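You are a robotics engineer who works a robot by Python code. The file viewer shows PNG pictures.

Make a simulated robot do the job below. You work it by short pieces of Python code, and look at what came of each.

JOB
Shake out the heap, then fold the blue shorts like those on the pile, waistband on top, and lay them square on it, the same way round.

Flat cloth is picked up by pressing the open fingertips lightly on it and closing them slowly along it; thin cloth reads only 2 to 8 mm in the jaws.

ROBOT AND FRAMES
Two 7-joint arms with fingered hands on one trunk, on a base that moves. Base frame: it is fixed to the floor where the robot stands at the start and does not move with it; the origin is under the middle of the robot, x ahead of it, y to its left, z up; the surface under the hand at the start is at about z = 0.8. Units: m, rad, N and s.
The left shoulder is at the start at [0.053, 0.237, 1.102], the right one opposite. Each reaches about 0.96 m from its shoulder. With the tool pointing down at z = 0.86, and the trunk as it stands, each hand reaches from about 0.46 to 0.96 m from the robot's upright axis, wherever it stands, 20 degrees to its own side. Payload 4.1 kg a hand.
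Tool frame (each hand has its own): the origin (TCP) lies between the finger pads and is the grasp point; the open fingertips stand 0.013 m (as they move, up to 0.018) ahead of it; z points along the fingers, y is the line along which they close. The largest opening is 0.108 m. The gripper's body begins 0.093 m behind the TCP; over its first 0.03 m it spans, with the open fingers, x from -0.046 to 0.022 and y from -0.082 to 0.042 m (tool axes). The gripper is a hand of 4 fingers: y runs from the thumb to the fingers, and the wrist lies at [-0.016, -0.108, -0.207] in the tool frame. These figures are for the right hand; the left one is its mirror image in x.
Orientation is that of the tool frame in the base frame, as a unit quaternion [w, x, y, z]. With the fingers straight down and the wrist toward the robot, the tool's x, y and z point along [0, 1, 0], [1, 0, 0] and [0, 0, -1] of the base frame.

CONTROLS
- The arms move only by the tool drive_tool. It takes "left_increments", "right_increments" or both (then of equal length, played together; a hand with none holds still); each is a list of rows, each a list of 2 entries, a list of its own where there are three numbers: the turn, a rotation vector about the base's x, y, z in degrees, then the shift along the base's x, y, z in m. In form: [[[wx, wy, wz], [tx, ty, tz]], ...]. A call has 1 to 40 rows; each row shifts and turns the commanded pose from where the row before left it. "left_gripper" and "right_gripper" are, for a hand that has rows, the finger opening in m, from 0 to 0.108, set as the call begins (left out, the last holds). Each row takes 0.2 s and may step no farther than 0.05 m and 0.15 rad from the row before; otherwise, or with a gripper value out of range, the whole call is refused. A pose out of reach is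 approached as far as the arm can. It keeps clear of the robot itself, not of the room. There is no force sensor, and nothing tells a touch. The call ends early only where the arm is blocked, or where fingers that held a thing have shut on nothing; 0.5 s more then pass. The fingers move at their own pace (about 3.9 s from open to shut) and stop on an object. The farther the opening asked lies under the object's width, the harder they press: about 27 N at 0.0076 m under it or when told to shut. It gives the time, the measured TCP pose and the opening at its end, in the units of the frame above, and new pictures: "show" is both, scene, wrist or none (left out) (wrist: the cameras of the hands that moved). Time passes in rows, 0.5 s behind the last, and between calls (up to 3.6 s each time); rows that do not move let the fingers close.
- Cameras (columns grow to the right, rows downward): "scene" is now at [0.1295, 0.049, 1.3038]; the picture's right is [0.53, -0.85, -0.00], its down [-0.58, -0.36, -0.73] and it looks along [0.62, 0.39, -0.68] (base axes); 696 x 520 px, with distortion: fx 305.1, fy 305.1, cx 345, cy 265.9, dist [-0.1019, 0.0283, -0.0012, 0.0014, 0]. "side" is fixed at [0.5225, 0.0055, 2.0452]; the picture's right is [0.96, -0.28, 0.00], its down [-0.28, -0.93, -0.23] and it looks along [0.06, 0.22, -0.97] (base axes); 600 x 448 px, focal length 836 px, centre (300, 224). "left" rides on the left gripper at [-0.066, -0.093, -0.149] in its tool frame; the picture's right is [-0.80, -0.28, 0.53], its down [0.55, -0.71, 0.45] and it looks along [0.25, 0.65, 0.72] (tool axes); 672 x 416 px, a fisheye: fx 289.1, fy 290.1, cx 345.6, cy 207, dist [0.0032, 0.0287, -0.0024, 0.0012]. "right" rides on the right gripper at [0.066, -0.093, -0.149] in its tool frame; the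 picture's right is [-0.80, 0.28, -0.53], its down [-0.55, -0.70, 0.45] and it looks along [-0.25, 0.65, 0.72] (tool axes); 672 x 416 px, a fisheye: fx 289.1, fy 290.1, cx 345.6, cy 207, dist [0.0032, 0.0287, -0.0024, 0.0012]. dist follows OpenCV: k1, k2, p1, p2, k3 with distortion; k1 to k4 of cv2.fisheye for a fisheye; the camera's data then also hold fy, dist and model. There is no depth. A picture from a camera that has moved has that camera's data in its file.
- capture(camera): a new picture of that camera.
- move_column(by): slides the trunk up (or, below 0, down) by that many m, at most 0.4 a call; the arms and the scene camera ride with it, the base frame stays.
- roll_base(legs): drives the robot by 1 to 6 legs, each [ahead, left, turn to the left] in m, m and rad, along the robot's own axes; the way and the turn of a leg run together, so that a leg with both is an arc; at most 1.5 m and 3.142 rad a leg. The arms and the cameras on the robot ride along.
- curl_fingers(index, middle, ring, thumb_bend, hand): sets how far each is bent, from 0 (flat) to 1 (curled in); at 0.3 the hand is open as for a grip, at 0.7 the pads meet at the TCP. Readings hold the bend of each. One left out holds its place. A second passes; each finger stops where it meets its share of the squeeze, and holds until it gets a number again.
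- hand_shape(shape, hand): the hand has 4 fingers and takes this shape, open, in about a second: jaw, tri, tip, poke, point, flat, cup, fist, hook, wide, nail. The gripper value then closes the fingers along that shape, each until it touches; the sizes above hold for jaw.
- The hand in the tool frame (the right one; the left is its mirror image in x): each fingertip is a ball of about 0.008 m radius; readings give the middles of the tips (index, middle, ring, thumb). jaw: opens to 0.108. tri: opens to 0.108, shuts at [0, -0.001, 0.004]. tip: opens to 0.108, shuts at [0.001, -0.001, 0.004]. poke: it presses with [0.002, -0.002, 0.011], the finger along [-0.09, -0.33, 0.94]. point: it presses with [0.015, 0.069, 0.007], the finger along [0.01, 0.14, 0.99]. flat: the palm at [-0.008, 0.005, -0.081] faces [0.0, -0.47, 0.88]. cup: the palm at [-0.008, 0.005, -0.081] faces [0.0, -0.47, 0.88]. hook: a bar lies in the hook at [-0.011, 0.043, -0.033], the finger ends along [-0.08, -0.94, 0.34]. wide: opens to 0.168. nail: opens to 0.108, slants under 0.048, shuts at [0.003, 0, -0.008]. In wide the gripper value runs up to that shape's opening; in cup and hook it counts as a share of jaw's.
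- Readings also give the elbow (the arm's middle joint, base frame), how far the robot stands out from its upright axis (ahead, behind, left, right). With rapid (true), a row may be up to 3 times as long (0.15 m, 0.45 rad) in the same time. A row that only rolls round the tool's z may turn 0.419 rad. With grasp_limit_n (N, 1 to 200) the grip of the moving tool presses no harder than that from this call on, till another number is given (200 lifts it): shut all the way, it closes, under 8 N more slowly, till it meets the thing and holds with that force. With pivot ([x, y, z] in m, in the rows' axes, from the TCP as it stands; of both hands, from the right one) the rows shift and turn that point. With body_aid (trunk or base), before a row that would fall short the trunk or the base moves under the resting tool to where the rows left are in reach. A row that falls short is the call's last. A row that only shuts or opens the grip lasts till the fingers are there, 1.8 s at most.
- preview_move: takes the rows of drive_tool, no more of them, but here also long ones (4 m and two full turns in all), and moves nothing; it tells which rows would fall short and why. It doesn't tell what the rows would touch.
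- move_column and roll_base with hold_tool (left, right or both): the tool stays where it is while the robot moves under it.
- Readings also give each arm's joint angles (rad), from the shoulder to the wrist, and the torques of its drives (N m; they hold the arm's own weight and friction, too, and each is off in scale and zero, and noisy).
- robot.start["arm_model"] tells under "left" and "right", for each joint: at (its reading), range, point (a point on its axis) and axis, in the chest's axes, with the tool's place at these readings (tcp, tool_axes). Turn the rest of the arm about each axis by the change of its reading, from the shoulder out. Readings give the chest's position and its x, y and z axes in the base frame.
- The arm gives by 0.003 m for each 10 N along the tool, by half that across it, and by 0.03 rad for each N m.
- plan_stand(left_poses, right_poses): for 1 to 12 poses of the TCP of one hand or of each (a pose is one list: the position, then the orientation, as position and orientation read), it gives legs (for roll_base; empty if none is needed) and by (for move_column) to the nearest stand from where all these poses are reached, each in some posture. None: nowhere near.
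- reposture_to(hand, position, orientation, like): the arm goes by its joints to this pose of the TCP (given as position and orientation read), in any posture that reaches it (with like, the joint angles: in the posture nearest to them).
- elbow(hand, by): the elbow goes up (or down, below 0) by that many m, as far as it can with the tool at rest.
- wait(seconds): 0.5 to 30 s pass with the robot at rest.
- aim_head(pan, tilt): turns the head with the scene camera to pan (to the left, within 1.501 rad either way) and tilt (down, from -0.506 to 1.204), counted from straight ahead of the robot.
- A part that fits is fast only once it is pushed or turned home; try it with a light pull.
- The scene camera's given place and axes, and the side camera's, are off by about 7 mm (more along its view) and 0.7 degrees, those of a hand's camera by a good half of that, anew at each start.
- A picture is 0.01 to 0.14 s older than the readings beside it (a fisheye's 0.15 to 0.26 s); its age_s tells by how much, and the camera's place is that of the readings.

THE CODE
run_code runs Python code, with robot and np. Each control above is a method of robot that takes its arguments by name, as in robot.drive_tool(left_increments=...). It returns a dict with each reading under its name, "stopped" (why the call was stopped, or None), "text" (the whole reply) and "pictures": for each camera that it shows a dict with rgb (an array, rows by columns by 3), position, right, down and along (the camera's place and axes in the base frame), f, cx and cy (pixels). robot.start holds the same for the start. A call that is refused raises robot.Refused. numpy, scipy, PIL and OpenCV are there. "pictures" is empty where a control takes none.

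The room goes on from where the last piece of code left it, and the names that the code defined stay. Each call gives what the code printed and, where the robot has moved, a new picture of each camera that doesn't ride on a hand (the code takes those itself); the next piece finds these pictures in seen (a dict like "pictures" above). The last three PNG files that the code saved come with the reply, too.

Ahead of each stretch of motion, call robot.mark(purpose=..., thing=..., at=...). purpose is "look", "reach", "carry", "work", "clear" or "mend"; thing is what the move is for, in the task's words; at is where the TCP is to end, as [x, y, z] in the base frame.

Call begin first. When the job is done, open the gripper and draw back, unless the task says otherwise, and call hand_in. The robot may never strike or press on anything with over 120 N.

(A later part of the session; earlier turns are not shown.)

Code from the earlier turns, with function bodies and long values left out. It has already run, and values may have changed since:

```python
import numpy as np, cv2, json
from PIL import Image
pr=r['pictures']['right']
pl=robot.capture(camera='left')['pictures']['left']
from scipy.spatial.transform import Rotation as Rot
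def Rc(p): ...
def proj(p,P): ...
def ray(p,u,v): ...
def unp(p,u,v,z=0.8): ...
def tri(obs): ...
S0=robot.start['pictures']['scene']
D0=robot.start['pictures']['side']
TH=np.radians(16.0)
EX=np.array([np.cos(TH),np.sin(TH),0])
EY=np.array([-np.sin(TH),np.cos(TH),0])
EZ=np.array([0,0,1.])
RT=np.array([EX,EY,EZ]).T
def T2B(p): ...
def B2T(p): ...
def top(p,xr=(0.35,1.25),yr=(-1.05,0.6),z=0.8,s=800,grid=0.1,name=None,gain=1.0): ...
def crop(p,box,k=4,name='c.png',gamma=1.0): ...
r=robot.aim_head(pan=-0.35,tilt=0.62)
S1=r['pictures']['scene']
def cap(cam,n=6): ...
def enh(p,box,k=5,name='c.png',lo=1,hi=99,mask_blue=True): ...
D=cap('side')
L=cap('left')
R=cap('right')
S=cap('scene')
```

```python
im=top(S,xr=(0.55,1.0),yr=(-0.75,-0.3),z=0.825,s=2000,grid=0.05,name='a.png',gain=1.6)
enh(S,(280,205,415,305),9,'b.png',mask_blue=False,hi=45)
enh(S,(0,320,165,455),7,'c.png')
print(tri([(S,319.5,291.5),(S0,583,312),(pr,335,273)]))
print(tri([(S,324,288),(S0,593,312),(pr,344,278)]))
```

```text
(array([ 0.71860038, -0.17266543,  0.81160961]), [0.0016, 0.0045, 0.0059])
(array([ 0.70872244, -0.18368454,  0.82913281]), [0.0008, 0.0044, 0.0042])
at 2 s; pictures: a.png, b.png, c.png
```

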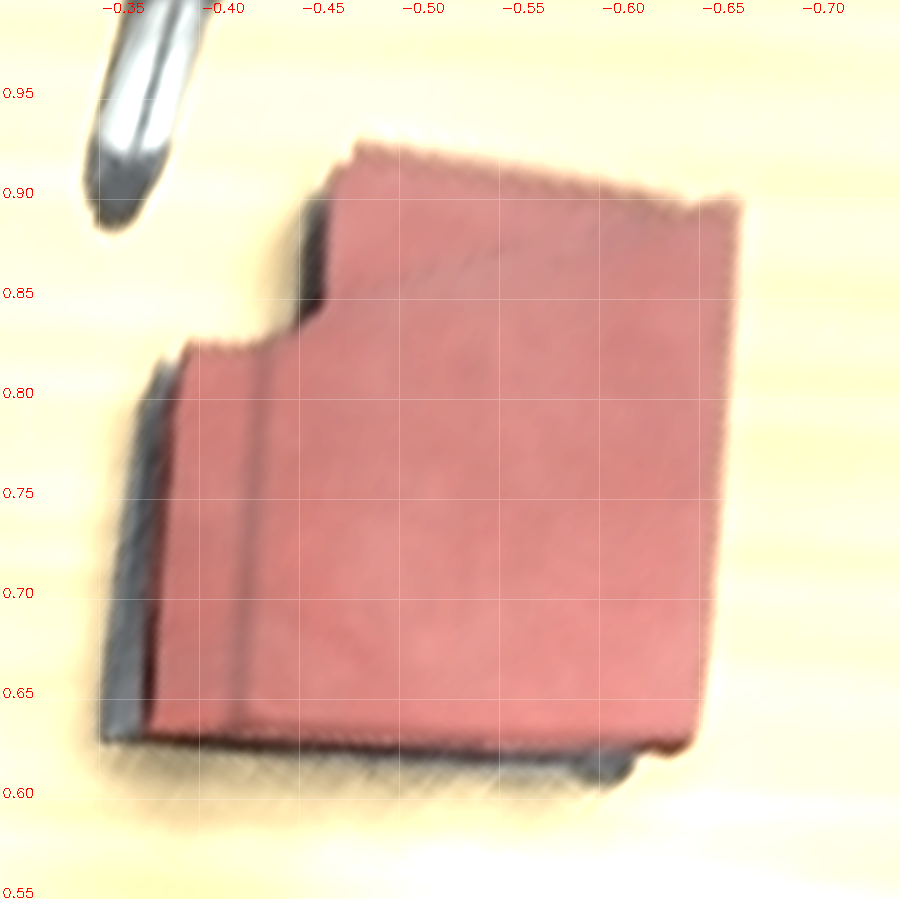

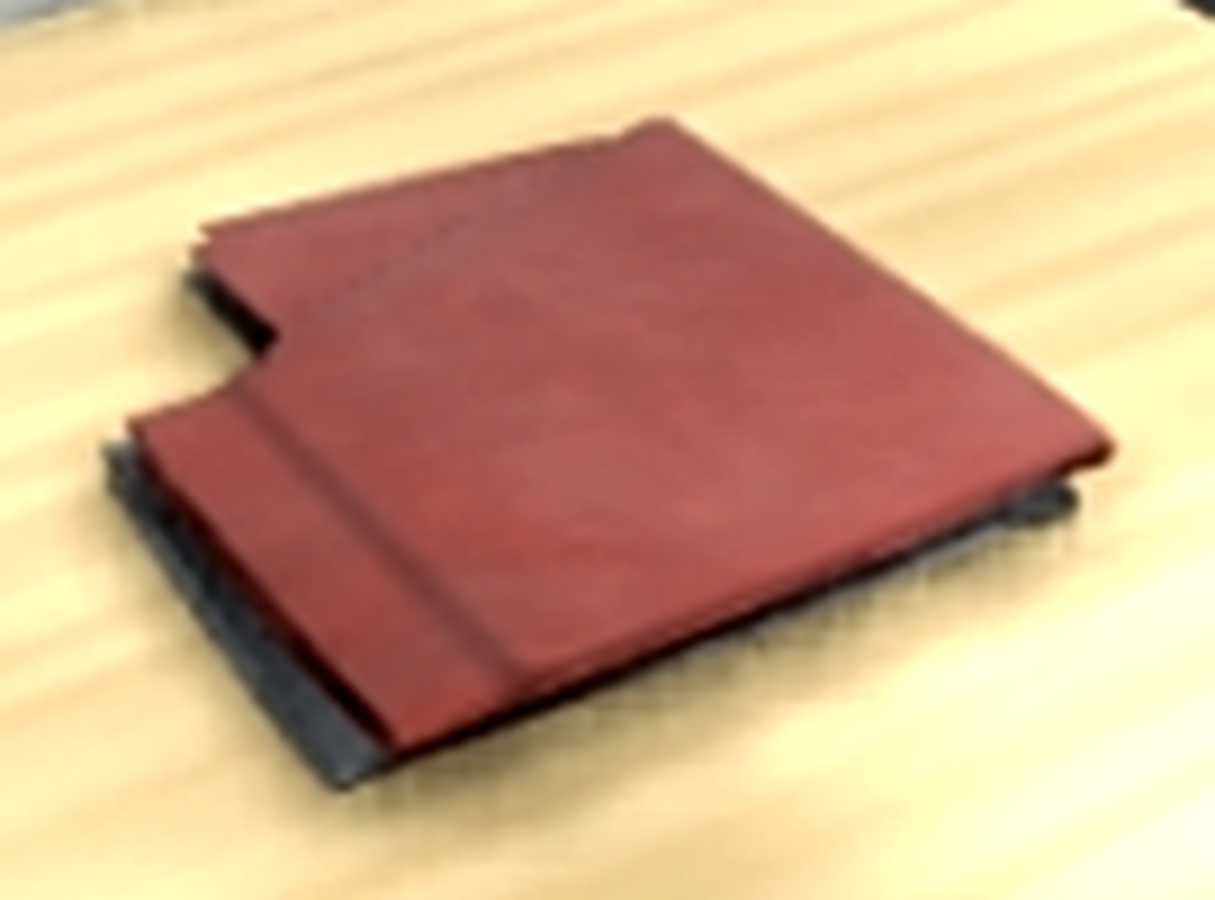

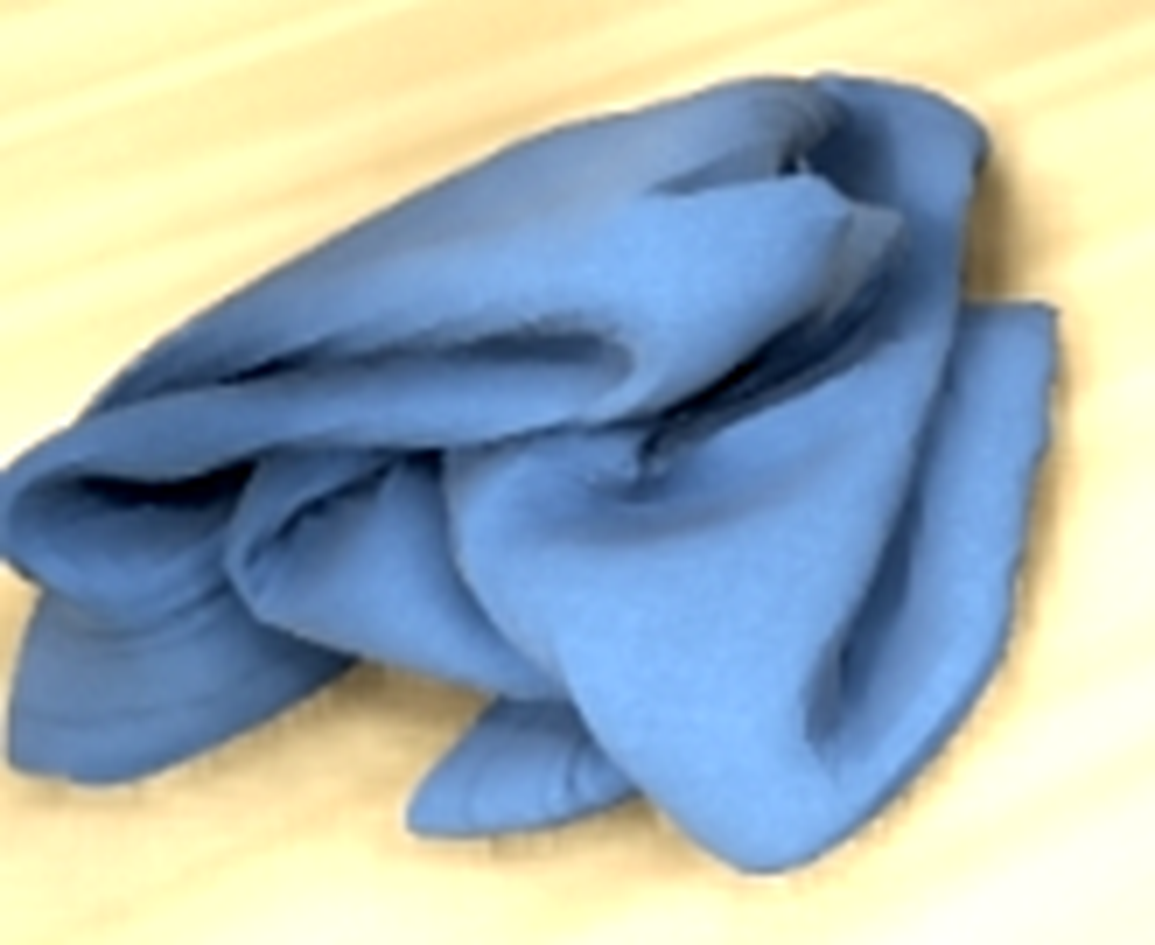

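```python
from scipy.optimize import least_squares
D['model']=None
enh(D,(110,50,250,150),8,'a.png',mask_blue=False,hi=60)
enh(S0,(230,130,340,220),10,'b.png',mask_blue=False,hi=60)
def Q2R(q): return Rot.from_quat([q[1],q[2],q[3],q[0]]).as_matrix()
st=robot.start
def tips(r,h): return np.array(r[h+'_position'])+np.array(r[h+'_fingertips'])@Q2R(r[h+'_orientation']).T
def mark(p,pts,box,k,name=None,gamma=0.7):
    im=crop(p,box,k,None,gamma).copy()
    for q in proj(p,np.array(pts)):
        cv2.circle(im,(int((q[0]+.5-box[0])*k),int((q[1]+.5-box[1])*k)),4,(0,255,0),-1)
    if name: Image.fromarray(im).save(name)
    return im
a=mark(D,tips(st,'left'),(110,50,250,150),6)
b=mark(S0,tips(st,'left'),(220,120,360,220),6)
c=mark(S0,tips(st,'right'),(556,160,696,260),6)
d=mark(S,tips(st,'right'),(200,170,340,270),6)
Image.fromarray(np.vstack([np.hstack([a,b]),np.hstack([c,d])])).save('a.png')
a=mark(L,tips(st,'left'),(250,150,420,400),4); b=mark(R,tips(st,'right'),(280,150,450,400),4)
Image.fromarray(np.hstack([a,b])).save('b.png')
for n,p in dict(D=D,S0=S0,S=S,L=L,R=R).items(): print(n,proj(p,tips(st,'left')).round(1).tolist(),proj(p,tips(st,'right')).round(1).tolist())
```

```text
D [[231.7, 119.2], [228.8, 106.0], [225.1, 93.0], [136.8, 133.8]] [[398.2, 433.7], [404.1, 451.8], [410.4, 467.5], [295.2, 481.1]]
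S0 [[309.4, 177.9], [302.2, 175.4], [295.1, 171.7], [258.6, 203.7]] [[583.5, 188.8], [599.0, 192.9], [614.4, 193.4], [598.7, 234.8]]
S [[-75.5, 337.8], [-98.6, 341.6], [-127.1, 344.8], [-1000.0, -1000.0]] [[248.0, 208.3], [260.3, 206.4], [270.2, 202.1], [268.1, 241.1]]
L [[336.5, 195.7], [317.9, 207.4], [299.1, 217.3], [371.6, 356.6]] [[609.8, -110.0], [619.1, -113.6], [625.6, -120.4], [-1000.0, -1000.0]]
R [[-29.8, 54.0], [-35.2, 47.0], [-41.8, 38.7], [-1000.0, -1000.0]] [[355.7, 193.8], [375.4, 207.7], [394.9, 216.0], [323.2, 354.6]]
at 2 s; pictures: a.png, b.png
```

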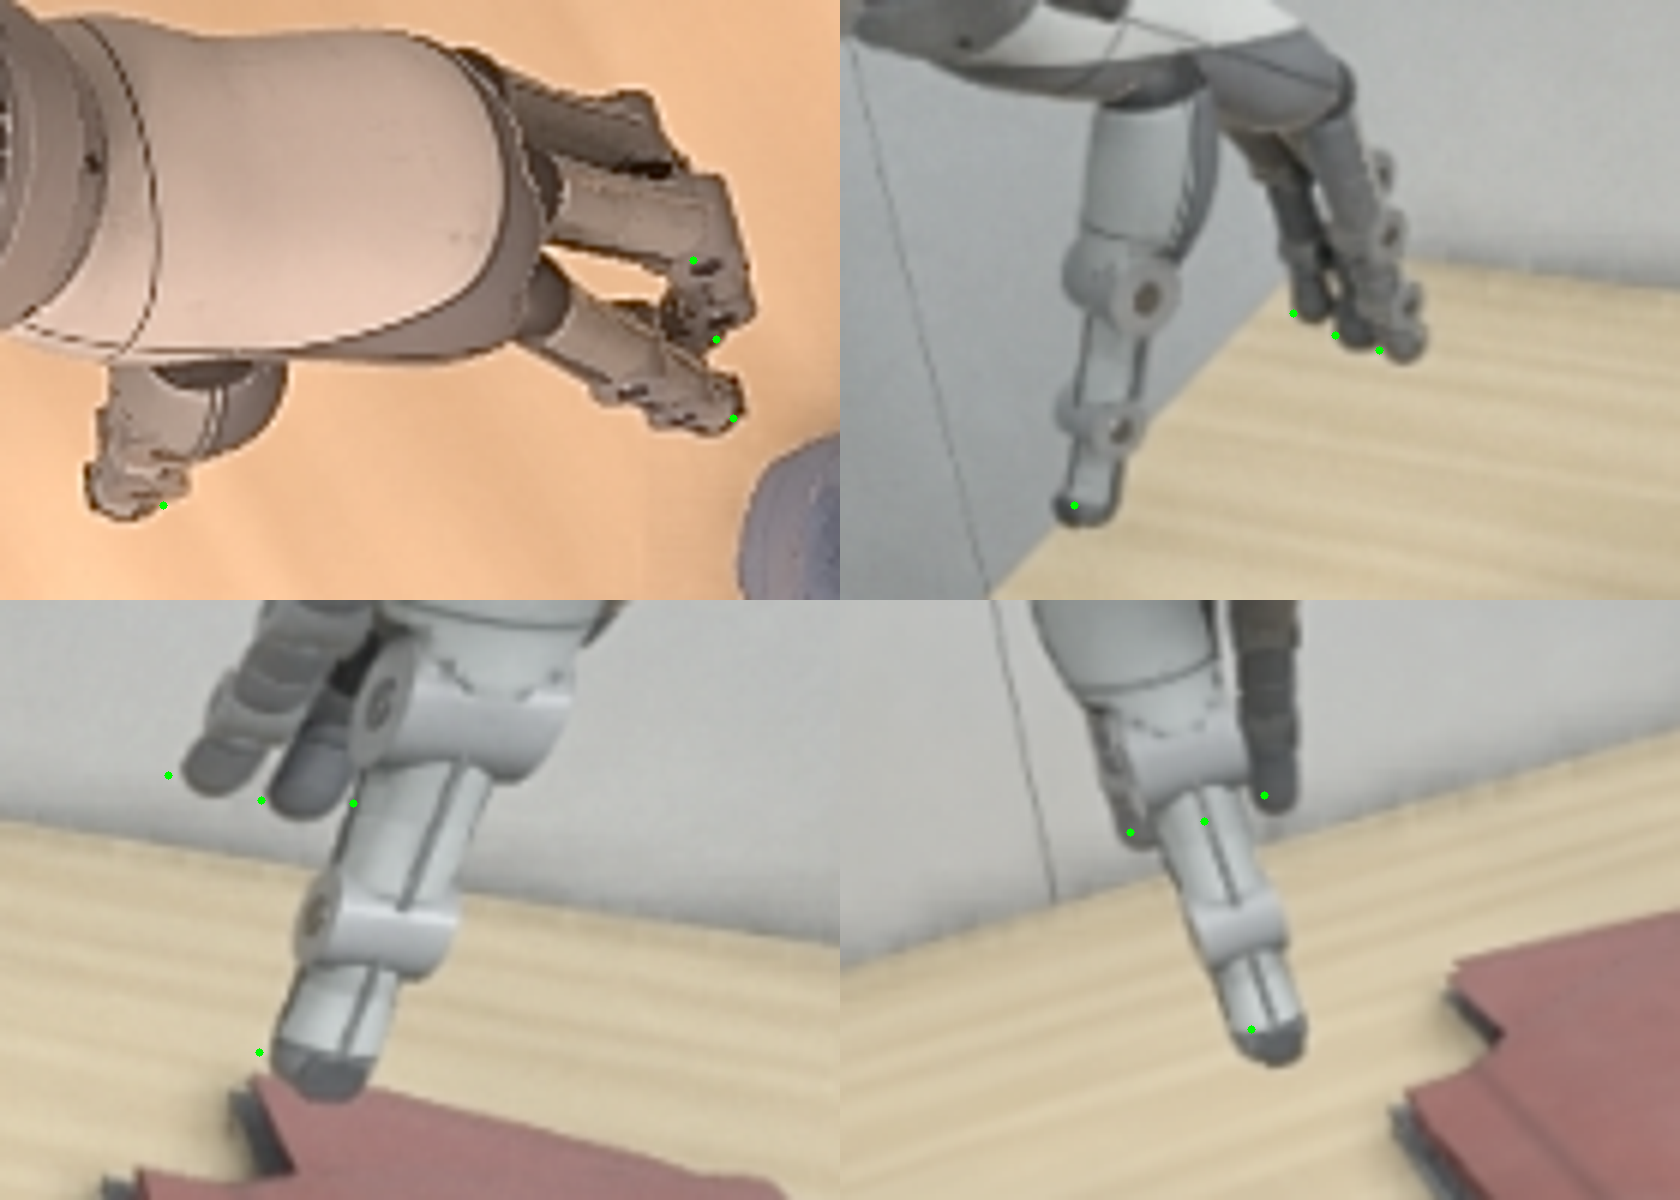

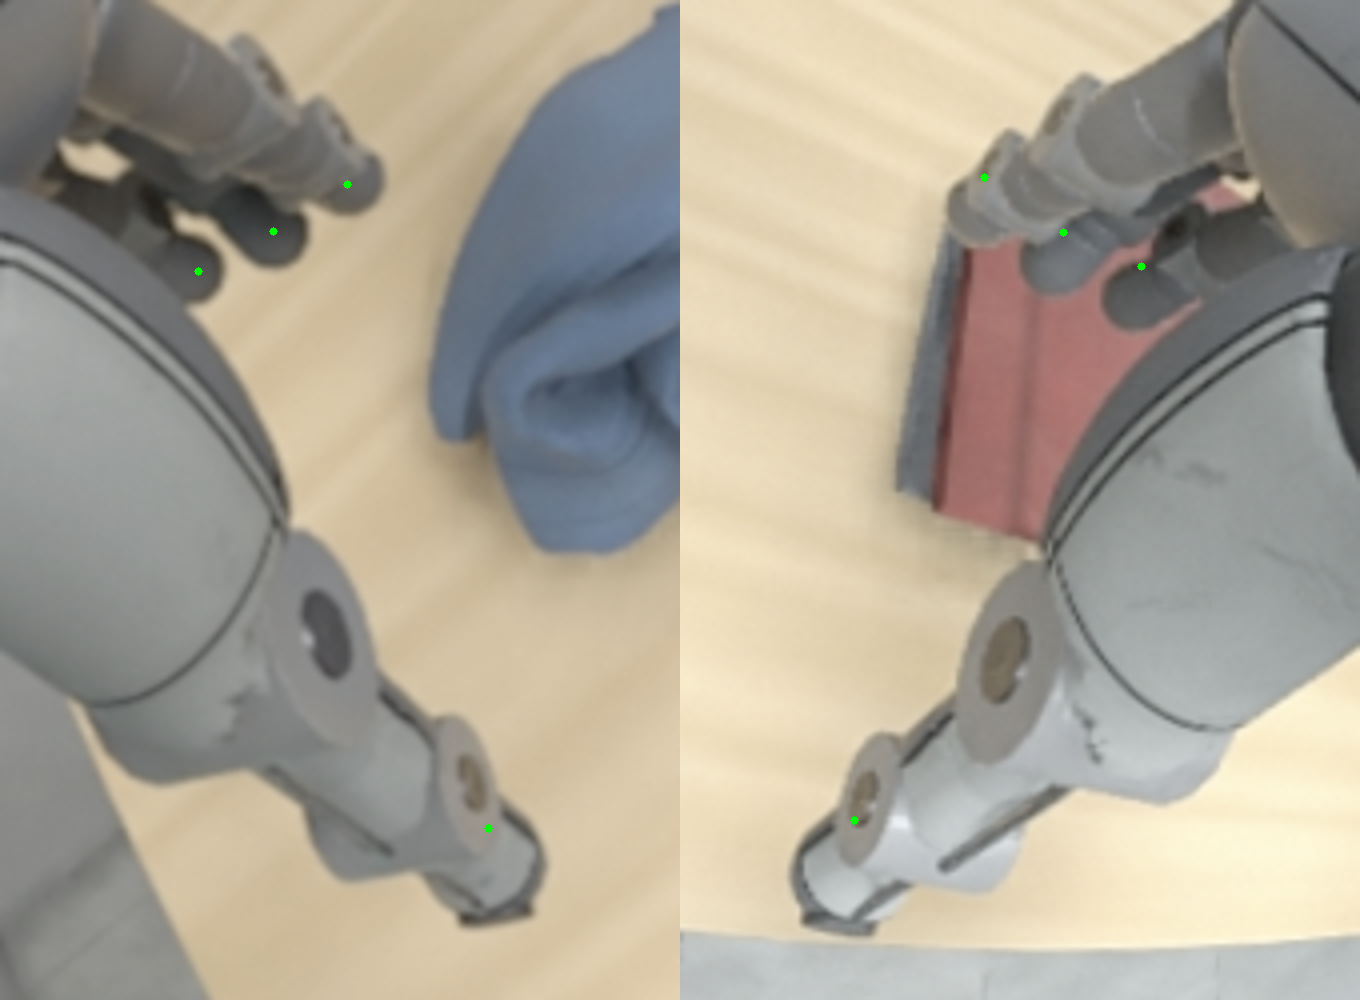

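```python
CORR={k:np.zeros(6) for k in('scene','side','left','right')}
def fix(p,cam,c=None):
    c=CORR[cam] if c is None else c
    raw=p.get('raw',p); q=dict(p); q['raw']={k:raw[k] for k in('position','right','down','along')}
    M=Rc(raw); U,_,Vt=np.linalg.svd(M); M=U@Vt
    q['position']=raw['position']+c[:3]@M
    M2=Rot.from_rotvec(c[3:]).as_matrix().T@M
    q['right'],q['down'],q['along']=M2; q['cam']=cam
    return q
for p,c in((D,'side'),(S0,'scene'),(S,'scene'),(L,'left'),(R,'right')): p['cam']=c
tl,tr=tips(st,'left'),tips(st,'right')
KNOWN=[(S0,313.3,176.2,tl[0],1),(S0,305.3,174.5,tl[1],1),(S0,298.2,170,tl[2],1),(S0,591,187,tr[0],1.5),(S0,606,190.7,tr[1],1.5),
 (S,271.7,201.2,tr[2],1),(S,249,207.5,tr[0],1.5),(L,337.5,195.3,tl[0],1.5),(L,318.3,208.3,tl[1],1.5),(L,297.8,217.5,tl[2],1.5),
 (R,354,203,tr[0],1.5),(R,372.8,215.3,tr[1],1.5),(R,392.8,224.3,tr[2],1.5)]
FEAT=[[(L,467,282),(D,219.9,198.5),(S,57.8,438.1),(R,21.7,204.5),(S0,324.5,281.5)],
 [(D,320.5,257.5),(R,124.5,197.8),(S,150.2,362.8),(S0,399,272.5)],
 [(D,378.1,179.9),(R,135,125.3),(L,413.3,151.7)],
 [(D,298.9,240.9),(R,97.3,177.8),(S,120.9,348.8)]]
def edgepts(p,A,B,n=25,w=0.03,sign=1):
    # table edge between table-frame points A,B: strongest fall of wood colour outward
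    out=[]; A=np.array(A); B=np.array(B); d=(B-A)/np.linalg.norm(B-A); nrm=np.array([-d[1],d[0],0])*sign
    a=p['rgb'].astype(np.float32); f=a[...,0]-a[...,2]+0.5*a.mean(-1)
    for t in np.linspace(0,1,n):
        s=np.linspace(-w,w,121); P=T2B(A+t*(B-A)+s[:,None]*nrm); uv=proj(p,P).astype(np.float32)
        if uv.min()<3 or uv[:,0].max()>a.shape[1]-3 or uv[:,1].max()>a.shape[0]-3: continue
        v=cv2.remap(f,uv[None,:,0],uv[None,:,1],cv2.INTER_LINEAR)[0]; g=-np.gradient(cv2.GaussianBlur(v[None],(0,0),2)[0])
        i=np.argmax(g)
        if 5<i<115 and v[:10].mean()-v[-10:].mean()>30: out.append((p,float(uv[i,0]),float(uv[i,1])))
    return out
EDGE={'left':[],'near':[],'far':[],'right':[]}
EDGE['left']+=edgepts(S0,(0.46,0.51,.8),(0.8,0.51,.8),8)+edgepts(D,(0.46,0.51,.8),(0.49,0.51,.8),2)+edgepts(D,(0.62,0.51,.8),(0.7,0.51,.8),3)+edgepts(L,(0.47,0.51,.8),(0.6,0.51,.8),6)
EDGE['near']+=edgepts(D,(0.437,0,.8),(0.437,0.33,.8),8)+edgepts(R,(0.437,-0.9,.8),(0.437,0.1,.8),14)+edgepts(L,(0.437,-0.3,.8),(0.437,0.25,.8),10)
EDGE['far']+=edgepts(D,(1.175,0.2,.8),(1.175,0.06,.8),4)+edgepts(S0,(1.175,0.45,.8),(1.175,-0.5,.8),12,w=.05)+edgepts(S,(1.175,0.3,.8),(1.175,-0.9,.8),12,w=.05)+edgepts(R,(1.175,0.4,.8),(1.175,-0.5,.8),12,w=.05)+edgepts(L,(1.175,0.4,.8),(1.175,-0.3,.8),10,w=.05)
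EDGE['right']+=edgepts(S,(1.1,-.955,.8),(0.5,-.955,.8),8,w=.05)
print({k:len(v) for k,v in EDGE.items()})
cams=['scene','side','left','right']
def BA(x0=None):
    def res(x):
        C={c:x[6*i:6*i+6] for i,c in enumerate(cams)}; zt,th,xn,xf,yl,yr=x[24:30]; r=[]
        cache={}
        def F(p):
            if id(p) not in cache: cache[id(p)]=fix(p,p['cam'],C[p['cam']])
            return cache[id(p)]
        for c in cams:
            k=1 if c in('scene','side') else .6
            r+=list(C[c][:3]/(np.array([.005,.005,.008])*k))+list(C[c][3:]/(np.radians(.5)*k))
        for p,u,v,X,s in KNOWN: r+=list((proj(F(p),X)-[u,v])/s)
        for j,f in enumerate(FEAT):
            for p,u,v in f: r+=list((proj(F(p),x[30+3*j:33+3*j])-[u,v])/0.8)
        ex=np.array([np.cos(th),np.sin(th),0]); ey=np.array([-np.sin(th),np.cos(th),0])
        for k,(e,val) in dict(left=(ey,yl),right=(ey,yr),near=(ex,xn),far=(ex,xf)).items():
            for p,u,v in EDGE[k]:
                q=F(p); X=unp(q,u,v,zt); Xp=X+(val-X@e)*e
                r.append(np.sign(val-X@e)*np.linalg.norm(proj(q,Xp)-[u,v])/(1.5 if k=='far' else 1.0))
        return np.array(r)
    x=np.r_[np.zeros(24),.8,TH,.437,1.175,.51,-.955,np.concatenate([tri(f)[0] for f in FEAT])]
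    s=least_squares(res,x,loss='soft_l1',x_scale=0.01)
    cov=np.linalg.inv(s.jac.T@s.jac)
    for i,c in enumerate(cams): CORR[c]=s.x[6*i:6*i+6]; print(c,(CORR[c][:3]*1000).round(1),np.degrees(CORR[c][3:]).round(2))
    print('table',s.x[24:30].round(4),np.degrees(s.x[25]),'sd z',np.sqrt(cov[24,24]),'rms',np.sqrt(np.mean(s.fun**2)))
    print(B2T(s.x[30:].reshape(-1,3)).round(4)); return s
sol=BA()
```

```text
{'left': 10, 'near': 26, 'far': 45, 'right': 8}
scene [-3.1  2.2  6.3] [ 0.18 -0.25 -0.1 ]
side [-0.3  1.1  2.7] [-0.19  0.33 -0.13]
left [-0.8 -0.5  5. ] [-0.1   0.1   0.04]
right [ 1.7 -6.4 -0.1] [ 0.01 -0.   -0.06]
table [ 0.8033  0.2843  0.44    1.1737  0.4983 -0.9503] 16.287290820553974 sd z 0.00425031974476487 rms 0.3714305193530256
[[0.5802 0.1955 0.8112]
 [0.6607 0.0384 0.8064]
 [0.8005 0.0915 0.8117]
 [0.6369 0.0622 0.8896]]
at 2 s; pictures: none, as the robot has not moved
```

```python
D,S0,S,L,R=[fix(p,p['cam']) for p in (D,S0,S,L,R)]
# keep the BA lists on the raw data (fix() starts from raw anyway)
a=top(D,xr=(0.5,0.78),yr=(0.08,0.36),z=0.81,s=2500,grid=0.02,gain=1.7)
b=top(L,xr=(0.5,0.78),yr=(0.08,0.36),z=0.81,s=2500,grid=0.02,gain=1.7)
Image.fromarray(np.hstack([a,b])).save('a.png')
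AM=st['arm_model']
def fk(h,q):
    m=AM[h]; Rm=np.eye(3); t=np.zeros(3); pts=[]; axs=[]
    for i in range(7):
        a=np.array(m['axis'][i]); a=a/np.linalg.norm(a); p=np.array(m['point'][i])
        pts.append(Rm@p+t); axs.append(Rm@a)
        Ri=Rot.from_rotvec(a*(q[i]-m['at'][i])).as_matrix()
        t=Rm@(p-Ri@p)+t; Rm=Rm@Ri
    return Rm@np.array(m['tcp'])+t, Rm@np.array(m['tool_axes']).T, np.array(pts),np.array(axs)
R0=np.array([[0,1,0],[1,0,0],[0,0,-1.]]).T
def ori(yaw,pitch=0,roll=0):
    # table frame: yaw about z, pitch>0 leans the fingers forward (along tool y), roll about tool y
    return Rot.from_euler('z',yaw,degrees=True).as_matrix()@Rot.from_euler('y',-pitch,degrees=True).as_matrix()@Rot.from_euler('x',roll,degrees=True).as_matrix()@R0
def ik(h,P,Rt,stance,q0,it=150):
    X,Y,hd,zc=stance; Rz=Rot.from_euler('z',hd,degrees=True).as_matrix()
    p=Rz.T@(np.array(P)-[X,Y,zc])-[0.0035,0,0]; Rr=Rz.T@Rt; q=np.array(q0,float); lim=np.array(AM[h]['range']); lo,hi=lim[:,0]+.05,lim[:,1]-.05; mid=lim.mean(1); w=(lim[:,1]-lim[:,0])/2
    for k in range(it):
        x,Rx,pts,axs=fk(h,q); e=np.r_[p-x,0.3*Rot.from_matrix(Rr@Rx.T).as_rotvec()]
        if np.linalg.norm(e)<3e-4 and k>8: break
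        J=np.vstack([np.cross(axs,x-pts).T,0.3*axs.T]); Jp=J.T@np.linalg.inv(J@J.T+1e-3*np.eye(6))
        dq=Jp@e+(np.eye(7)-np.linalg.pinv(J)@J)@(-0.1*((q-mid)/w)**3)
        q=np.clip(q+dq*min(1,0.25/np.abs(dq).max()),lo,hi)
    return q,np.linalg.norm(e),Rz@(pts[3]+[0.0035,0,0])+[X,Y,zc]
qL=np.array(st['left_joint angles']); qR=np.array(st['right_joint angles'])
for h,q0,yaws in(('left',qL,(0,-45,-90)),('right',qR,(0,45,90))):
  for yaw in yaws:
    print(h,yaw)
    for y in (0.5,0.35,0.2,0.05,-0.1,-0.25,-0.4):
        y=y if h=='left' else -y
        q=ik(h,(0.6,y,0.82),ori(yaw),(0,0,0,1.093),q0)[0]; ok=[]
        for xs in (np.arange(0.6,1.05,0.03),np.arange(0.6,0.2,-0.03)):
            qq=q.copy()
            for x in xs:
                qq,e,_=ik(h,(x,y,0.82),ori(yaw),(0,0,0,1.093),qq,40)
                if e<0.003: ok.append(x)
                elif ok: break
        print('  y',y,(round(min(ok),2),round(max(ok),2)) if ok else None)
```

```text
left 0
  y 0.5 (np.float64(0.24), np.float64(0.54))
  y 0.35 (np.float64(0.45), np.float64(0.54))
  y 0.2 None
  y 0.05 None
  y -0.1 None
  y -0.25 None
  y -0.4 None
left -45
  y 0.5 (np.float64(0.21), np.float64(0.48))
  y 0.35 (np.float64(0.42), np.float64(0.54))
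  y 0.2 (np.float64(0.39), np.float64(0.39))
  y 0.05 None
  y -0.1 None
  y -0.25 None
  y -0.4 None
left -90
  y 0.5 (np.float64(0.21), np.float64(0.39))
  y 0.35 (np.float64(0.33), np.float64(0.39))
  y 0.2 None
  y 0.05 None
  y -0.1 None
  y -0.25 None
  y -0.4 None
right 0
  y -0.5 (np.float64(0.21), np.float64(0.66))
  y -0.35 (np.float64(0.42), np.float64(0.84))
  y -0.2 (np.float64(0.45), np.float64(0.87))
  y -0.05 (np.float64(0.36), np.float64(0.87))
  y 0.1 (np.float64(0.21), np.float64(0.81))
  y 0.25 (np.float64(0.21), np.float64(0.72))
  y 0.4 None
right 45
  y -0.5 None
  y -0.35 None
  y -0.2 (np.float64(0.39), np.float64(0.54))
  y -0.05 (np.float64(0.39), np.float64(0.66))
  y 0.1 (np.float64(0.21), np.float64(0.69))
  y 0.25 (np.float64(0.21), np.float64(0.69))
  y 0.4 (np.float64(0.27), np.float64(0.57))
right 90
  y -0.5 None
  y -0.35 None
  y -0.2 None
  y -0.05 (np.float64(0.3), np.float64(0.33))
  y 0.1 (np.float64(0.21), np.float64(0.36))
  y 0.25 (np.float64(0.21), np.float64(0.36))
  y 0.4 (np.float64(0.21), np.float64(0.3))
at 2 s; pictures: a.png
```

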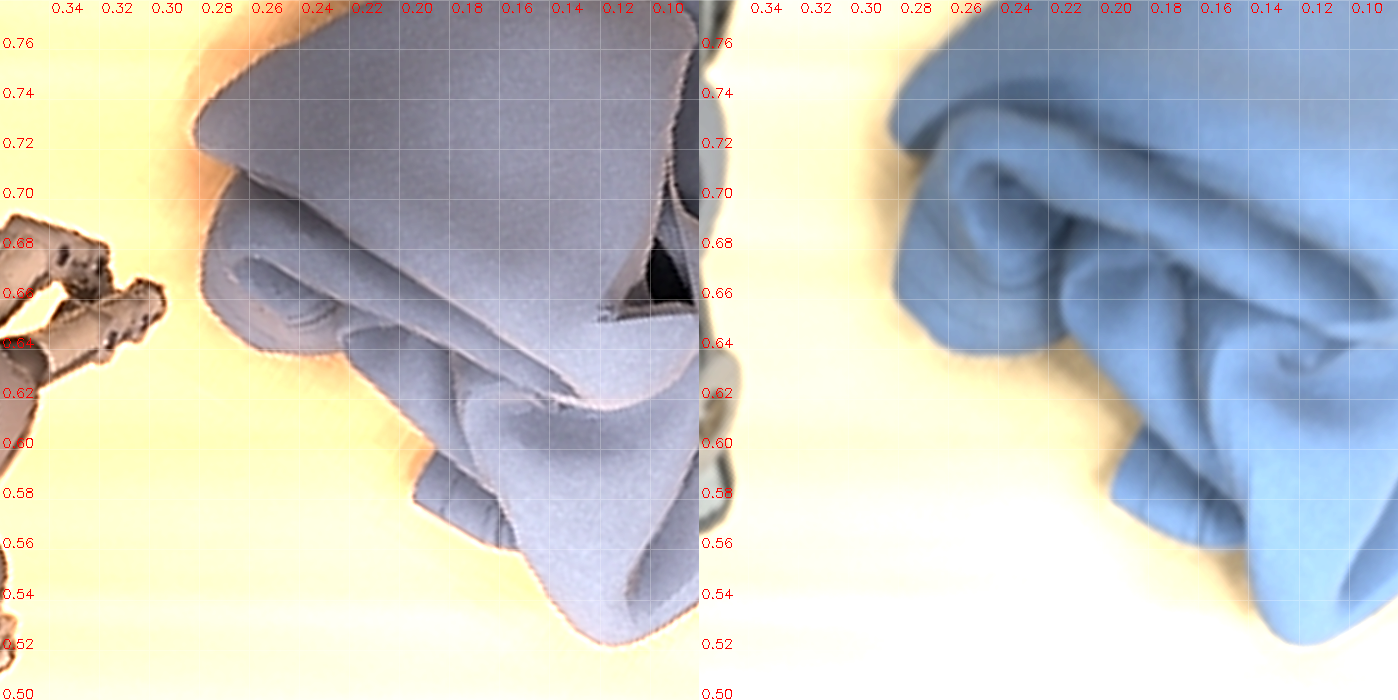

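```python
def rv2m(v):
    th=np.linalg.norm(v)
    if th<1e-12: return np.eye(3)
    k=v/th; K=np.array([[0,-k[2],k[1]],[k[2],0,-k[0]],[-k[1],k[0],0]]); return np.eye(3)+np.sin(th)*K+(1-np.cos(th))*K@K
AMn={h:(np.array(AM[h]['axis'])/np.linalg.norm(AM[h]['axis'],axis=1)[:,None],np.array(AM[h]['point']),np.array(AM[h]['at']),np.array(AM[h]['tcp']),np.array(AM[h]['tool_axes']).T,np.array(AM[h]['range'])) for h in AM}
def fk(h,q):
    A,Pt,at,tcp,TA,_=AMn[h]; Rm=np.eye(3); t=np.zeros(3); pts=[]; axs=[]
    for i in range(7):
        pts.append(Rm@Pt[i]+t); axs.append(Rm@A[i]); Ri=rv2m(A[i]*(q[i]-at[i])); t=Rm@(Pt[i]-Ri@Pt[i])+t; Rm=Rm@Ri
    return Rm@tcp+t, Rm@TA, np.array(pts),np.array(axs)
def ik(h,P,Rt,stance,q0,it=60):
    X,Y,hd,zc=stance; Rz=rv2m(np.array([0,0,np.radians(hd)]))
    p=Rz.T@(np.array(P)-[X,Y,zc])-[0.0035,0,0]; Rr=Rz.T@Rt; lim=AMn[h][5]; lo,hi=lim[:,0]+.03,lim[:,1]-.03; q0=np.clip(q0,lo+1e-3,hi-1e-3)
    def f(q):
        x,Rx,_,_=fk(h,q); return np.r_[x-p,0.3*cv2.Rodrigues(Rx@Rr.T)[0][:,0],0.002*(q-q0)]
    def j(q):
        x,Rx,pts,axs=fk(h,q); return np.vstack([np.cross(axs,x-pts).T,0.3*axs.T,0.002*np.eye(7)])
    s=least_squares(f,q0,j,bounds=(lo,hi),max_nfev=it); pts=fk(h,s.x)[2]
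    return s.x,np.linalg.norm(s.fun[:6]),pts@Rz.T+[X,Y,zc]
rng=np.random.default_rng(0)
print(fk('left',qL)[2].round(3)); print(fk('right',qR)[2].round(3))
def reach(h,q0,yaw,zc=1.093,pitch=0,roll=0):
    print(h,'yaw',yaw,'zc',zc,'pitch',pitch,'roll',roll,end=': ')
    for y in (0.5,0.35,0.2,0.05,-0.1,-0.25):
        y=y if h=='left' else -y
        q=ik(h,(0.6,y,0.82),ori(yaw,pitch,roll),(0,0,0,zc),q0)[0]; ok=[]
        for xs in (np.arange(0.6,1.1,0.04),np.arange(0.6,0.2,-0.04)):
            qq=q.copy()
            for x in xs:
                qq,e,_=ik(h,(x,y,0.82),ori(yaw,pitch,roll),(0,0,0,zc),qq,25)
                if e<0.003: ok.append(x)
        print(' y',y,'%.2f-%.2f'%(min(ok),max(ok)) if ok else None,end=';')
    print()
for yaw in (0,45,90):
    reach('left',qL,-yaw); reach('right',qR,yaw)
```

```text
[[0.066 0.164 0.001]
 [0.05  0.235 0.008]
 [0.05  0.345 0.043]
 [0.081 0.599 0.13 ]
 [0.174 0.54  0.135]
 [0.368 0.411 0.155]
 [0.401 0.411 0.111]]
[[ 0.066 -0.167  0.   ]
 [ 0.088 -0.233  0.025]
 [ 0.182 -0.288  0.06 ]
 [ 0.414 -0.389  0.154]
 [ 0.458 -0.298  0.198]
 [ 0.443 -0.067  0.228]
 [ 0.477 -0.067  0.184]]
left yaw 0 zc 1.093 pitch 0 roll 0:  y 0.5 0.24-0.56; y 0.35 0.40-0.60; y 0.2 None; y 0.05 None; y -0.1 None; y -0.25 None;
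right yaw 0 zc 1.093 pitch 0 roll 0:  y -0.5 0.24-0.68; y -0.35 0.40-0.84; y -0.2 0.44-0.88; y -0.05 0.36-0.88; y 0.1 0.24-0.84; y 0.25 0.24-0.72;
left yaw -45 zc 1.093 pitch 0 roll 0:  y 0.5 0.24-0.56; y 0.35 0.24-0.56; y 0.2 0.40-0.44; y 0.05 None; y -0.1 None; y -0.25 None;
right yaw 45 zc 1.093 pitch 0 roll 0:  y -0.5 0.24-0.76; y -0.35 0.24-0.32; y -0.2 0.36-0.56; y -0.05 0.40-0.68; y 0.1 0.24-0.68; y 0.25 0.24-0.68;
left yaw -90 zc 1.093 pitch 0 roll 0:  y 0.5 0.24-0.48; y 0.35 0.28-0.44; y 0.2 0.36-0.40; y 0.05 None; y -0.1 None; y -0.25 None;
right yaw 90 zc 1.093 pitch 0 roll 0:  y -0.5 0.68-0.68; y -0.35 None; y -0.2 0.56-0.76; y -0.05 0.28-0.76; y 0.1 0.24-0.72; y 0.25 0.24-0.36;
at 2 s; pictures: none, as the robot has not moved
```

```python
def sols(h,P,Rt,stance,n=40):
    lim=AMn[h][5]; out=[]
    for i in range(n):
        q,e,pts=ik(h,P,Rt,stance,rng.uniform(lim[:,0],lim[:,1]),80)
        if e<0.002: out.append((np.minimum(q-lim[:,0],lim[:,1]-q).min(),q,pts[3]))
    return sorted(out,key=lambda a:-a[0])
for h,P,yaw in(('left',(0.65,0.2,0.82),0),('left',(0.75,0.1,0.82),-60),('right',(0.55,-0.0,0.82),60),('right',(0.5,0.0,1.3),90)):
    print(h,P,yaw)
    for m,q,e in sols(h,P,ori(yaw),(0,0,0,1.093))[:12]: print('  ',round(m,2),q.round(2),e.round(2))
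print(robot.preview_move(left_increments=[[[0,0,16],[0.08,0.05,-0.2]],[[0,0,-60],[0.2,-0.2,0.0]]])['text'])
print(robot.preview_move(right_increments=[[[0,0,76],[-0.06,0.2,-0.28]],[[0,0,30],[0.0,0.0,0.5]]])['text'])
```

```text
left (0.65, 0.2, 0.82) 0
   0.75 [ 1.58  1.07 -1.72  1.77 -2.1   0.9  -1.83] [0.38 0.47 1.19]
   0.62 [ 1.07  1.02 -0.99  1.78 -2.25  1.24 -2.13] [0.36 0.5  1.05]
   0.6 [ 1.75  1.02 -1.97  1.76 -2.06  0.76 -1.72] [0.39 0.44 1.23]
   0.46 [ 0.77  0.84 -0.81  2.05  0.59 -1.5   1.11] [0.33 0.47 0.93]
   0.45 [ 1.85  0.97 -2.11  1.76 -2.05  0.68 -1.64] [0.4  0.41 1.25]
   0.44 [ 1.    1.02 -1.17  2.07  0.68 -1.3   1.35] [0.35 0.5  1.03]
   0.44 [ 1.08  1.05 -1.27  2.08  0.69 -1.25  1.41] [0.35 0.5  1.05]
   0.43 [ 1.13  1.07 -1.34  2.08  0.69 -1.21  1.44] [0.36 0.5  1.06]
   0.43 [ 1.41  1.11 -1.73  2.08  0.7  -1.03  1.64] [0.37 0.49 1.14]
   0.43 [ 1.34  1.11 -1.63  2.08  0.7  -1.07  1.59] [0.37 0.5  1.12]
   0.36 [ 0.65  0.65 -0.59  2.02  0.47 -1.64  0.9 ] [0.32 0.43 0.87]
   0.36 [ 0.64  0.64 -0.59  2.02  0.46 -1.65  0.9 ] [0.32 0.43 0.87]
left (0.75, 0.1, 0.82) -60
   0.99 [ 1.14  0.71 -1.    1.44  1.43 -1.01 -0.19] [0.42 0.4  1.02]
   0.84 [ 1.57  0.79 -1.73  1.43  1.97 -0.55 -0.29] [0.44 0.38 1.16]
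   0.72 [ 1.47  0.77 -1.75  1.07 -0.76  0.66  2.28] [0.44 0.38 1.12]
   0.57 [ 0.92  0.4  -0.42  1.4   1.03 -1.44 -0.36] [0.41 0.32 0.91]
   0.56 [ 1.    0.51 -0.49  1.   -1.89  1.28  2.44] [0.42 0.35 0.95]
   0.56 [ 1.58  0.76 -2.01  1.13 -0.43  0.55  2.12] [0.44 0.37 1.15]
   0.56 [ 1.25  0.73 -1.22  1.01 -1.27  0.9   2.45] [0.43 0.39 1.05]
   0.53 [ 1.15  0.67 -0.96  1.   -1.49  1.03  2.47] [0.43 0.38 1.01]
   0.53 [ 1.09  0.62 -0.8   1.   -1.63  1.11  2.47] [0.43 0.37 0.99]
   0.51 [ 0.9   0.33 -0.33  1.39  0.95 -1.5  -0.4 ] [0.4 0.3 0.9]
   0.44 [ 0.89  0.26 -0.23  1.37  0.86 -1.56 -0.46] [0.4  0.28 0.89]
   0.43 [ 0.89  0.24 -0.2   1.37  0.83 -1.58 -0.47] [0.4  0.27 0.89]
right (0.55, -0.0, 0.82) 60
   0.39 [ 1.69  0.84 -1.98  2.12  0.71 -0.46  1.14] [ 0.43 -0.39  1.19]
   0.39 [ 0.76  0.5  -0.75  2.13  0.87 -1.46  0.29] [ 0.36 -0.37  0.87]
   0.38 [ 0.78  0.52 -0.78  2.13  0.88 -1.43  0.31] [ 0.36 -0.37  0.88]
   0.38 [ 1.64  0.85 -1.93  2.13  0.75 -0.5   1.08] [ 0.43 -0.4   1.18]
   0.38 [ 1.58  0.86 -1.84  2.14  0.81 -0.56  1.  ] [ 0.43 -0.41  1.16]
   0.38 [ 0.86  0.62 -0.9   2.14  0.92 -1.31  0.39] [ 0.38 -0.4   0.91]
   0.37 [ 0.92  0.67 -0.97  2.14  0.93 -1.24  0.44] [ 0.39 -0.41  0.94]
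   0.37 [ 0.92  0.68 -0.98  2.14  0.93 -1.23  0.45] [ 0.39 -0.41  0.94]
   0.37 [ 0.66  0.33 -0.6   2.11  0.78 -1.64  0.14] [ 0.34 -0.32  0.82]
   0.36 [ 0.66  0.32 -0.59  2.11  0.77 -1.64  0.14] [ 0.34 -0.32  0.82]
   0.19 [ 1.95  0.7  -2.37  1.94 -0.23 -0.13  2.23] [ 0.43 -0.32  1.27]
   0.19 [ 1.65  0.82 -1.79  1.78 -1.65  0.47 -2.82] [ 0.43 -0.38  1.18]
right (0.5, 0.0, 1.3) 90
   0.61 [ 2.36  0.94 -1.82  1.35 -0.32  1.27  2.33] [ 0.32 -0.36  1.4 ]
   0.49 [ 2.15  0.92 -1.44  1.3  -0.59  1.38  2.51] [ 0.36 -0.37  1.36]
   0.49 [ 2.09  0.92 -1.05  1.57  2.37 -1.4  -0.2 ] [ 0.36 -0.37  1.35]
   0.49 [ 2.09  0.92 -1.05  1.57  2.38 -1.4  -0.2 ] [ 0.36 -0.37  1.35]
   0.44 [ 2.53  0.91 -2.12  1.4  -0.09  1.21  2.16] [ 0.28 -0.34  1.44]
   0.28 [ 2.29  0.96 -1.38  1.54  2.58 -1.28 -0.37] [ 0.32 -0.37  1.4 ]
   0.17 [ 1.77  0.6  -0.51  1.2  -1.28  1.84  2.82] [ 0.44 -0.3   1.24]
   0.03 [ 2.87  0.6  -2.54  1.31 -2.7  -1.31 -1.13] [ 0.2  -0.22  1.5 ]
   0.03 [ 1.69  0.49 -0.21  1.61  1.84 -1.98  0.14] [ 0.46 -0.27  1.21]
   0.03 [ 2.75  0.79 -2.54  1.47  0.27  1.21  1.87] [ 0.23 -0.29  1.48]
   0.03 [ 1.69  0.49 -0.21  1.61  1.84 -1.98  0.14] [ 0.46 -0.27  1.21]
   0.03 [ 2.83  0.67 -2.41  1.34 -2.83 -1.26 -1.04] [ 0.2  -0.24  1.49]
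every row is in reach
left fingertips at the last pose, as now bent (base frame): [[0.801, 0.198, 0.835], [0.815, 0.211, 0.835], [0.827, 0.224, 0.839], [0.724, 0.294, 0.837]]
right hand would fall short: row 2 (row 2: joint 7 at its end (1 is at the shoulder); short by 0.491 m and 0.524 rad; another posture of the arm reaches the last pose; with body_aid the robot looks for a place from which the rows are in reach)
right fingertips at the last pose, as now bent (base frame): [[0.473, 0.207, 1.327], [0.491, 0.214, 1.327], [0.509, 0.219, 1.331], [0.522, 0.095, 1.329]]
at 2 s; pictures: scene, side
```

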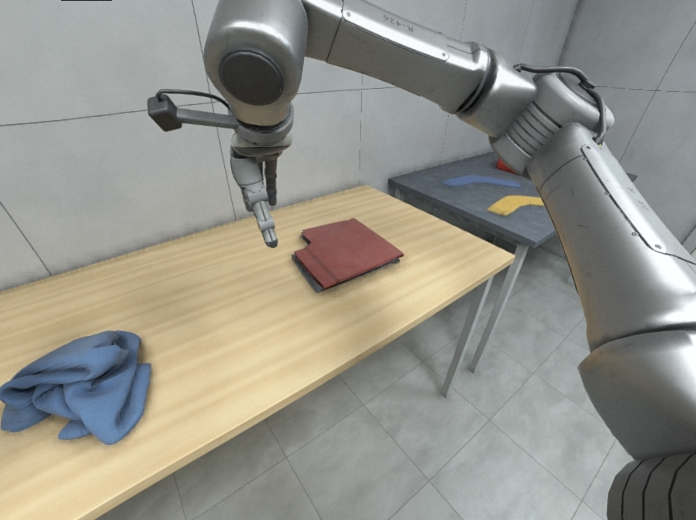

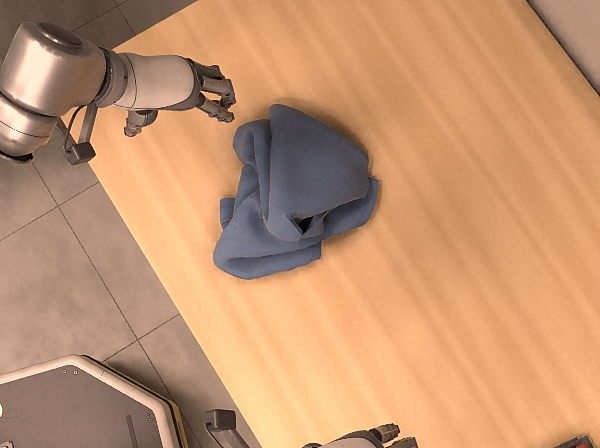

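```python
import time
QG=np.array([1.3,0.75,-1.3,1.6,1.4,-0.9,0.2])
def margin(h,q): lim=AMn[h][5]; return np.minimum(q-lim[:,0],lim[:,1]-q).min()
def track(h,poses,stance,q0=QG):
    q=q0.copy(); out=[]
    for P,Rt in poses:
        q,e,pts=ik(h,P,Rt,stance,q,40); out.append((e,margin(h,q),q,pts))
    return out
t0=time.time()
res=[]
for X0 in(0.1,0.16):
  for Y0 in(0.0,0.12,0.24):
    for hd in(0,-20,-40):
      for zc in(1.15,):
        Rp=[((0.581,0.179,0.82),ori(68)),((0.6,0.2,1.15),ori(75,20))]+[((0.57,0.33-0.55*t,1.38-0.55*t),ori(85,35*(1-t))) for t in np.linspace(0,1,4)]
        Lp=[((0.94,0.33-0.55*t,1.38-0.55*t),ori(-70,35*(1-t),0)) for t in np.linspace(0,1,4)]
        a=track('right',Rp,(X0,Y0,hd,zc)); b=track('left',Lp,(X0,Y0,hd,zc))
        print(X0,Y0,hd,zc,'R',[round(x[0],3) for x in a],round(min(x[1] for x in a),2),'L',[round(x[0],3) for x in b],round(min(x[1] for x in b),2))
print(time.time()-t0)
print(B2T(tri([(L,660,306),(D,75,355)])[0]),B2T(tri([(R,122,387),(S0,354,502)])[0]),tri([(R,122,387),(S0,354,502),(D,80,355)]))
```

```text
0.1 0.0 0 1.15 R [np.float64(0.0), np.float64(0.0), np.float64(0.0), np.float64(0.0), np.float64(0.0), np.float64(0.0)] 0.13 L [np.float64(0.071), np.float64(0.0), np.float64(0.0), np.float64(0.072)] 0.29
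0.1 0.0 -20 1.15 R [np.float64(0.0), np.float64(0.0), np.float64(0.0), np.float64(0.0), np.float64(0.0), np.float64(0.0)] 0.27 L [np.float64(0.038), np.float64(0.0), np.float64(0.0), np.float64(0.002)] 0.23
0.1 0.0 -40 1.15 R [np.float64(0.0), np.float64(0.0), np.float64(0.0), np.float64(0.0), np.float64(0.0), np.float64(0.0)] 0.03 L [np.float64(0.032), np.float64(0.068), np.float64(0.104), np.float64(0.0)] 0.03
0.1 0.12 0 1.15 R [np.float64(0.0), np.float64(0.0), np.float64(0.0), np.float64(0.0), np.float64(0.0), np.float64(0.0)] 0.16 L [np.float64(0.042), np.float64(0.0), np.float64(0.02), np.float64(0.121)] 0.17
0.1 0.12 -20 1.15 R [np.float64(0.0), np.float64(0.0), np.float64(0.0), np.float64(0.0), np.float64(0.0), np.float64(0.0)] 0.43 L [np.float64(0.001), np.float64(0.0), np.float64(0.0), np.float64(0.049)] 0.33
0.1 0.12 -40 1.15 R [np.float64(0.0), np.float64(0.0), np.float64(0.0), np.float64(0.0), np.float64(0.0), np.float64(0.0)] 0.18 L [np.float64(0.0), np.float64(0.0), np.float64(0.0), np.float64(0.0)] 0.42
0.1 0.24 0 1.15 R [np.float64(0.0), np.float64(0.0), np.float64(0.0), np.float64(0.0), np.float64(0.0), np.float64(0.0)] 0.19 L [np.float64(0.027), np.float64(0.007), np.float64(0.059), np.float64(0.183)] 0.07
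0.1 0.24 -20 1.15 R [np.float64(0.0), np.float64(0.0), np.float64(0.0), np.float64(0.0), np.float64(0.0), np.float64(0.0)] 0.46 L [np.float64(0.0), np.float64(0.0), np.float64(0.0), np.float64(0.109)] 0.33
0.1 0.24 -40 1.15 R [np.float64(0.0), np.float64(0.0), np.float64(0.0), np.float64(0.0), np.float64(0.0), np.float64(0.0)] 0.41 L [np.float64(0.0), np.float64(0.0), np.float64(0.0), np.float64(0.038)] 0.33
0.16 0.0 0 1.15 R [np.float64(0.0), np.float64(0.0), np.float64(0.0), np.float64(0.0), np.float64(0.017), np.float64(0.0)] 0.03 L [np.float64(0.031), np.float64(0.0), np.float64(0.0), np.float64(0.028)] 0.26
0.16 0.0 -20 1.15 R [np.float64(0.0), np.float64(0.0), np.float64(0.0), np.float64(0.0), np.float64(0.0), np.float64(0.0)] 0.22 L [np.float64(0.001), np.float64(0.0), np.float64(0.0), np.float64(0.0)] 0.18
0.16 0.0 -40 1.15 R [np.float64(0.0), np.float64(0.0), np.float64(0.0), np.float64(0.0), np.float64(0.0), np.float64(0.0)] 0.03 L [np.float64(0.0), np.float64(0.0), np.float64(0.0), np.float64(0.0)] 0.12
0.16 0.12 0 1.15 R [np.float64(0.0), np.float64(0.0), np.float64(0.0), np.float64(0.0), np.float64(0.013), np.float64(0.0)] 0.03 L [np.float64(0.001), np.float64(0.0), np.float64(0.0), np.float64(0.08)] 0.14
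0.16 0.12 -20 1.15 R [np.float64(0.0), np.float64(0.0), np.float64(0.0), np.float64(0.0), np.float64(0.0), np.float64(0.0)] 0.22 L [np.float64(0.0), np.float64(0.0), np.float64(0.0), np.float64(0.008)] 0.34
0.16 0.12 -40 1.15 R [np.float64(0.0), np.float64(0.0), np.float64(0.0), np.float64(0.0), np.float64(0.0), np.float64(0.0)] 0.22 L [np.float64(0.0), np.float64(0.0), np.float64(0.0), np.float64(0.0)] 0.17
0.16 0.24 0 1.15 R [np.float64(0.0), np.float64(0.002), np.float64(0.0), np.float64(0.0), np.float64(0.0), np.float64(0.0)] 0.03 L [np.float64(0.0), np.float64(0.0), np.float64(0.016), np.float64(0.143)] 0.03
0.16 0.24 -20 1.15 R [np.float64(0.0), np.float64(0.0), np.float64(0.0), np.float64(0.0), np.float64(0.0), np.float64(0.0)] 0.27 L [np.float64(0.0), np.float64(0.0), np.float64(0.0), np.float64(0.071)] 0.33
0.16 0.24 -40 1.15 R [np.float64(0.0), np.float64(0.0), np.float64(0.0), np.float64(0.0), np.float64(0.0), np.float64(0.0)] 0.47 L [np.float64(0.0), np.float64(0.0), np.float64(0.0), np.float64(0.001)] 0.37
1.0868511199951172
[0.33784917 0.08699884 0.86715279] [0.29231111 0.03554583 0.17143481] (array([0.25117772, 0.13033069, 0.54420305]), [0.0979, 0.0449, 0.1035])
at 2 s; pictures: none, as the robot has not moved
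```

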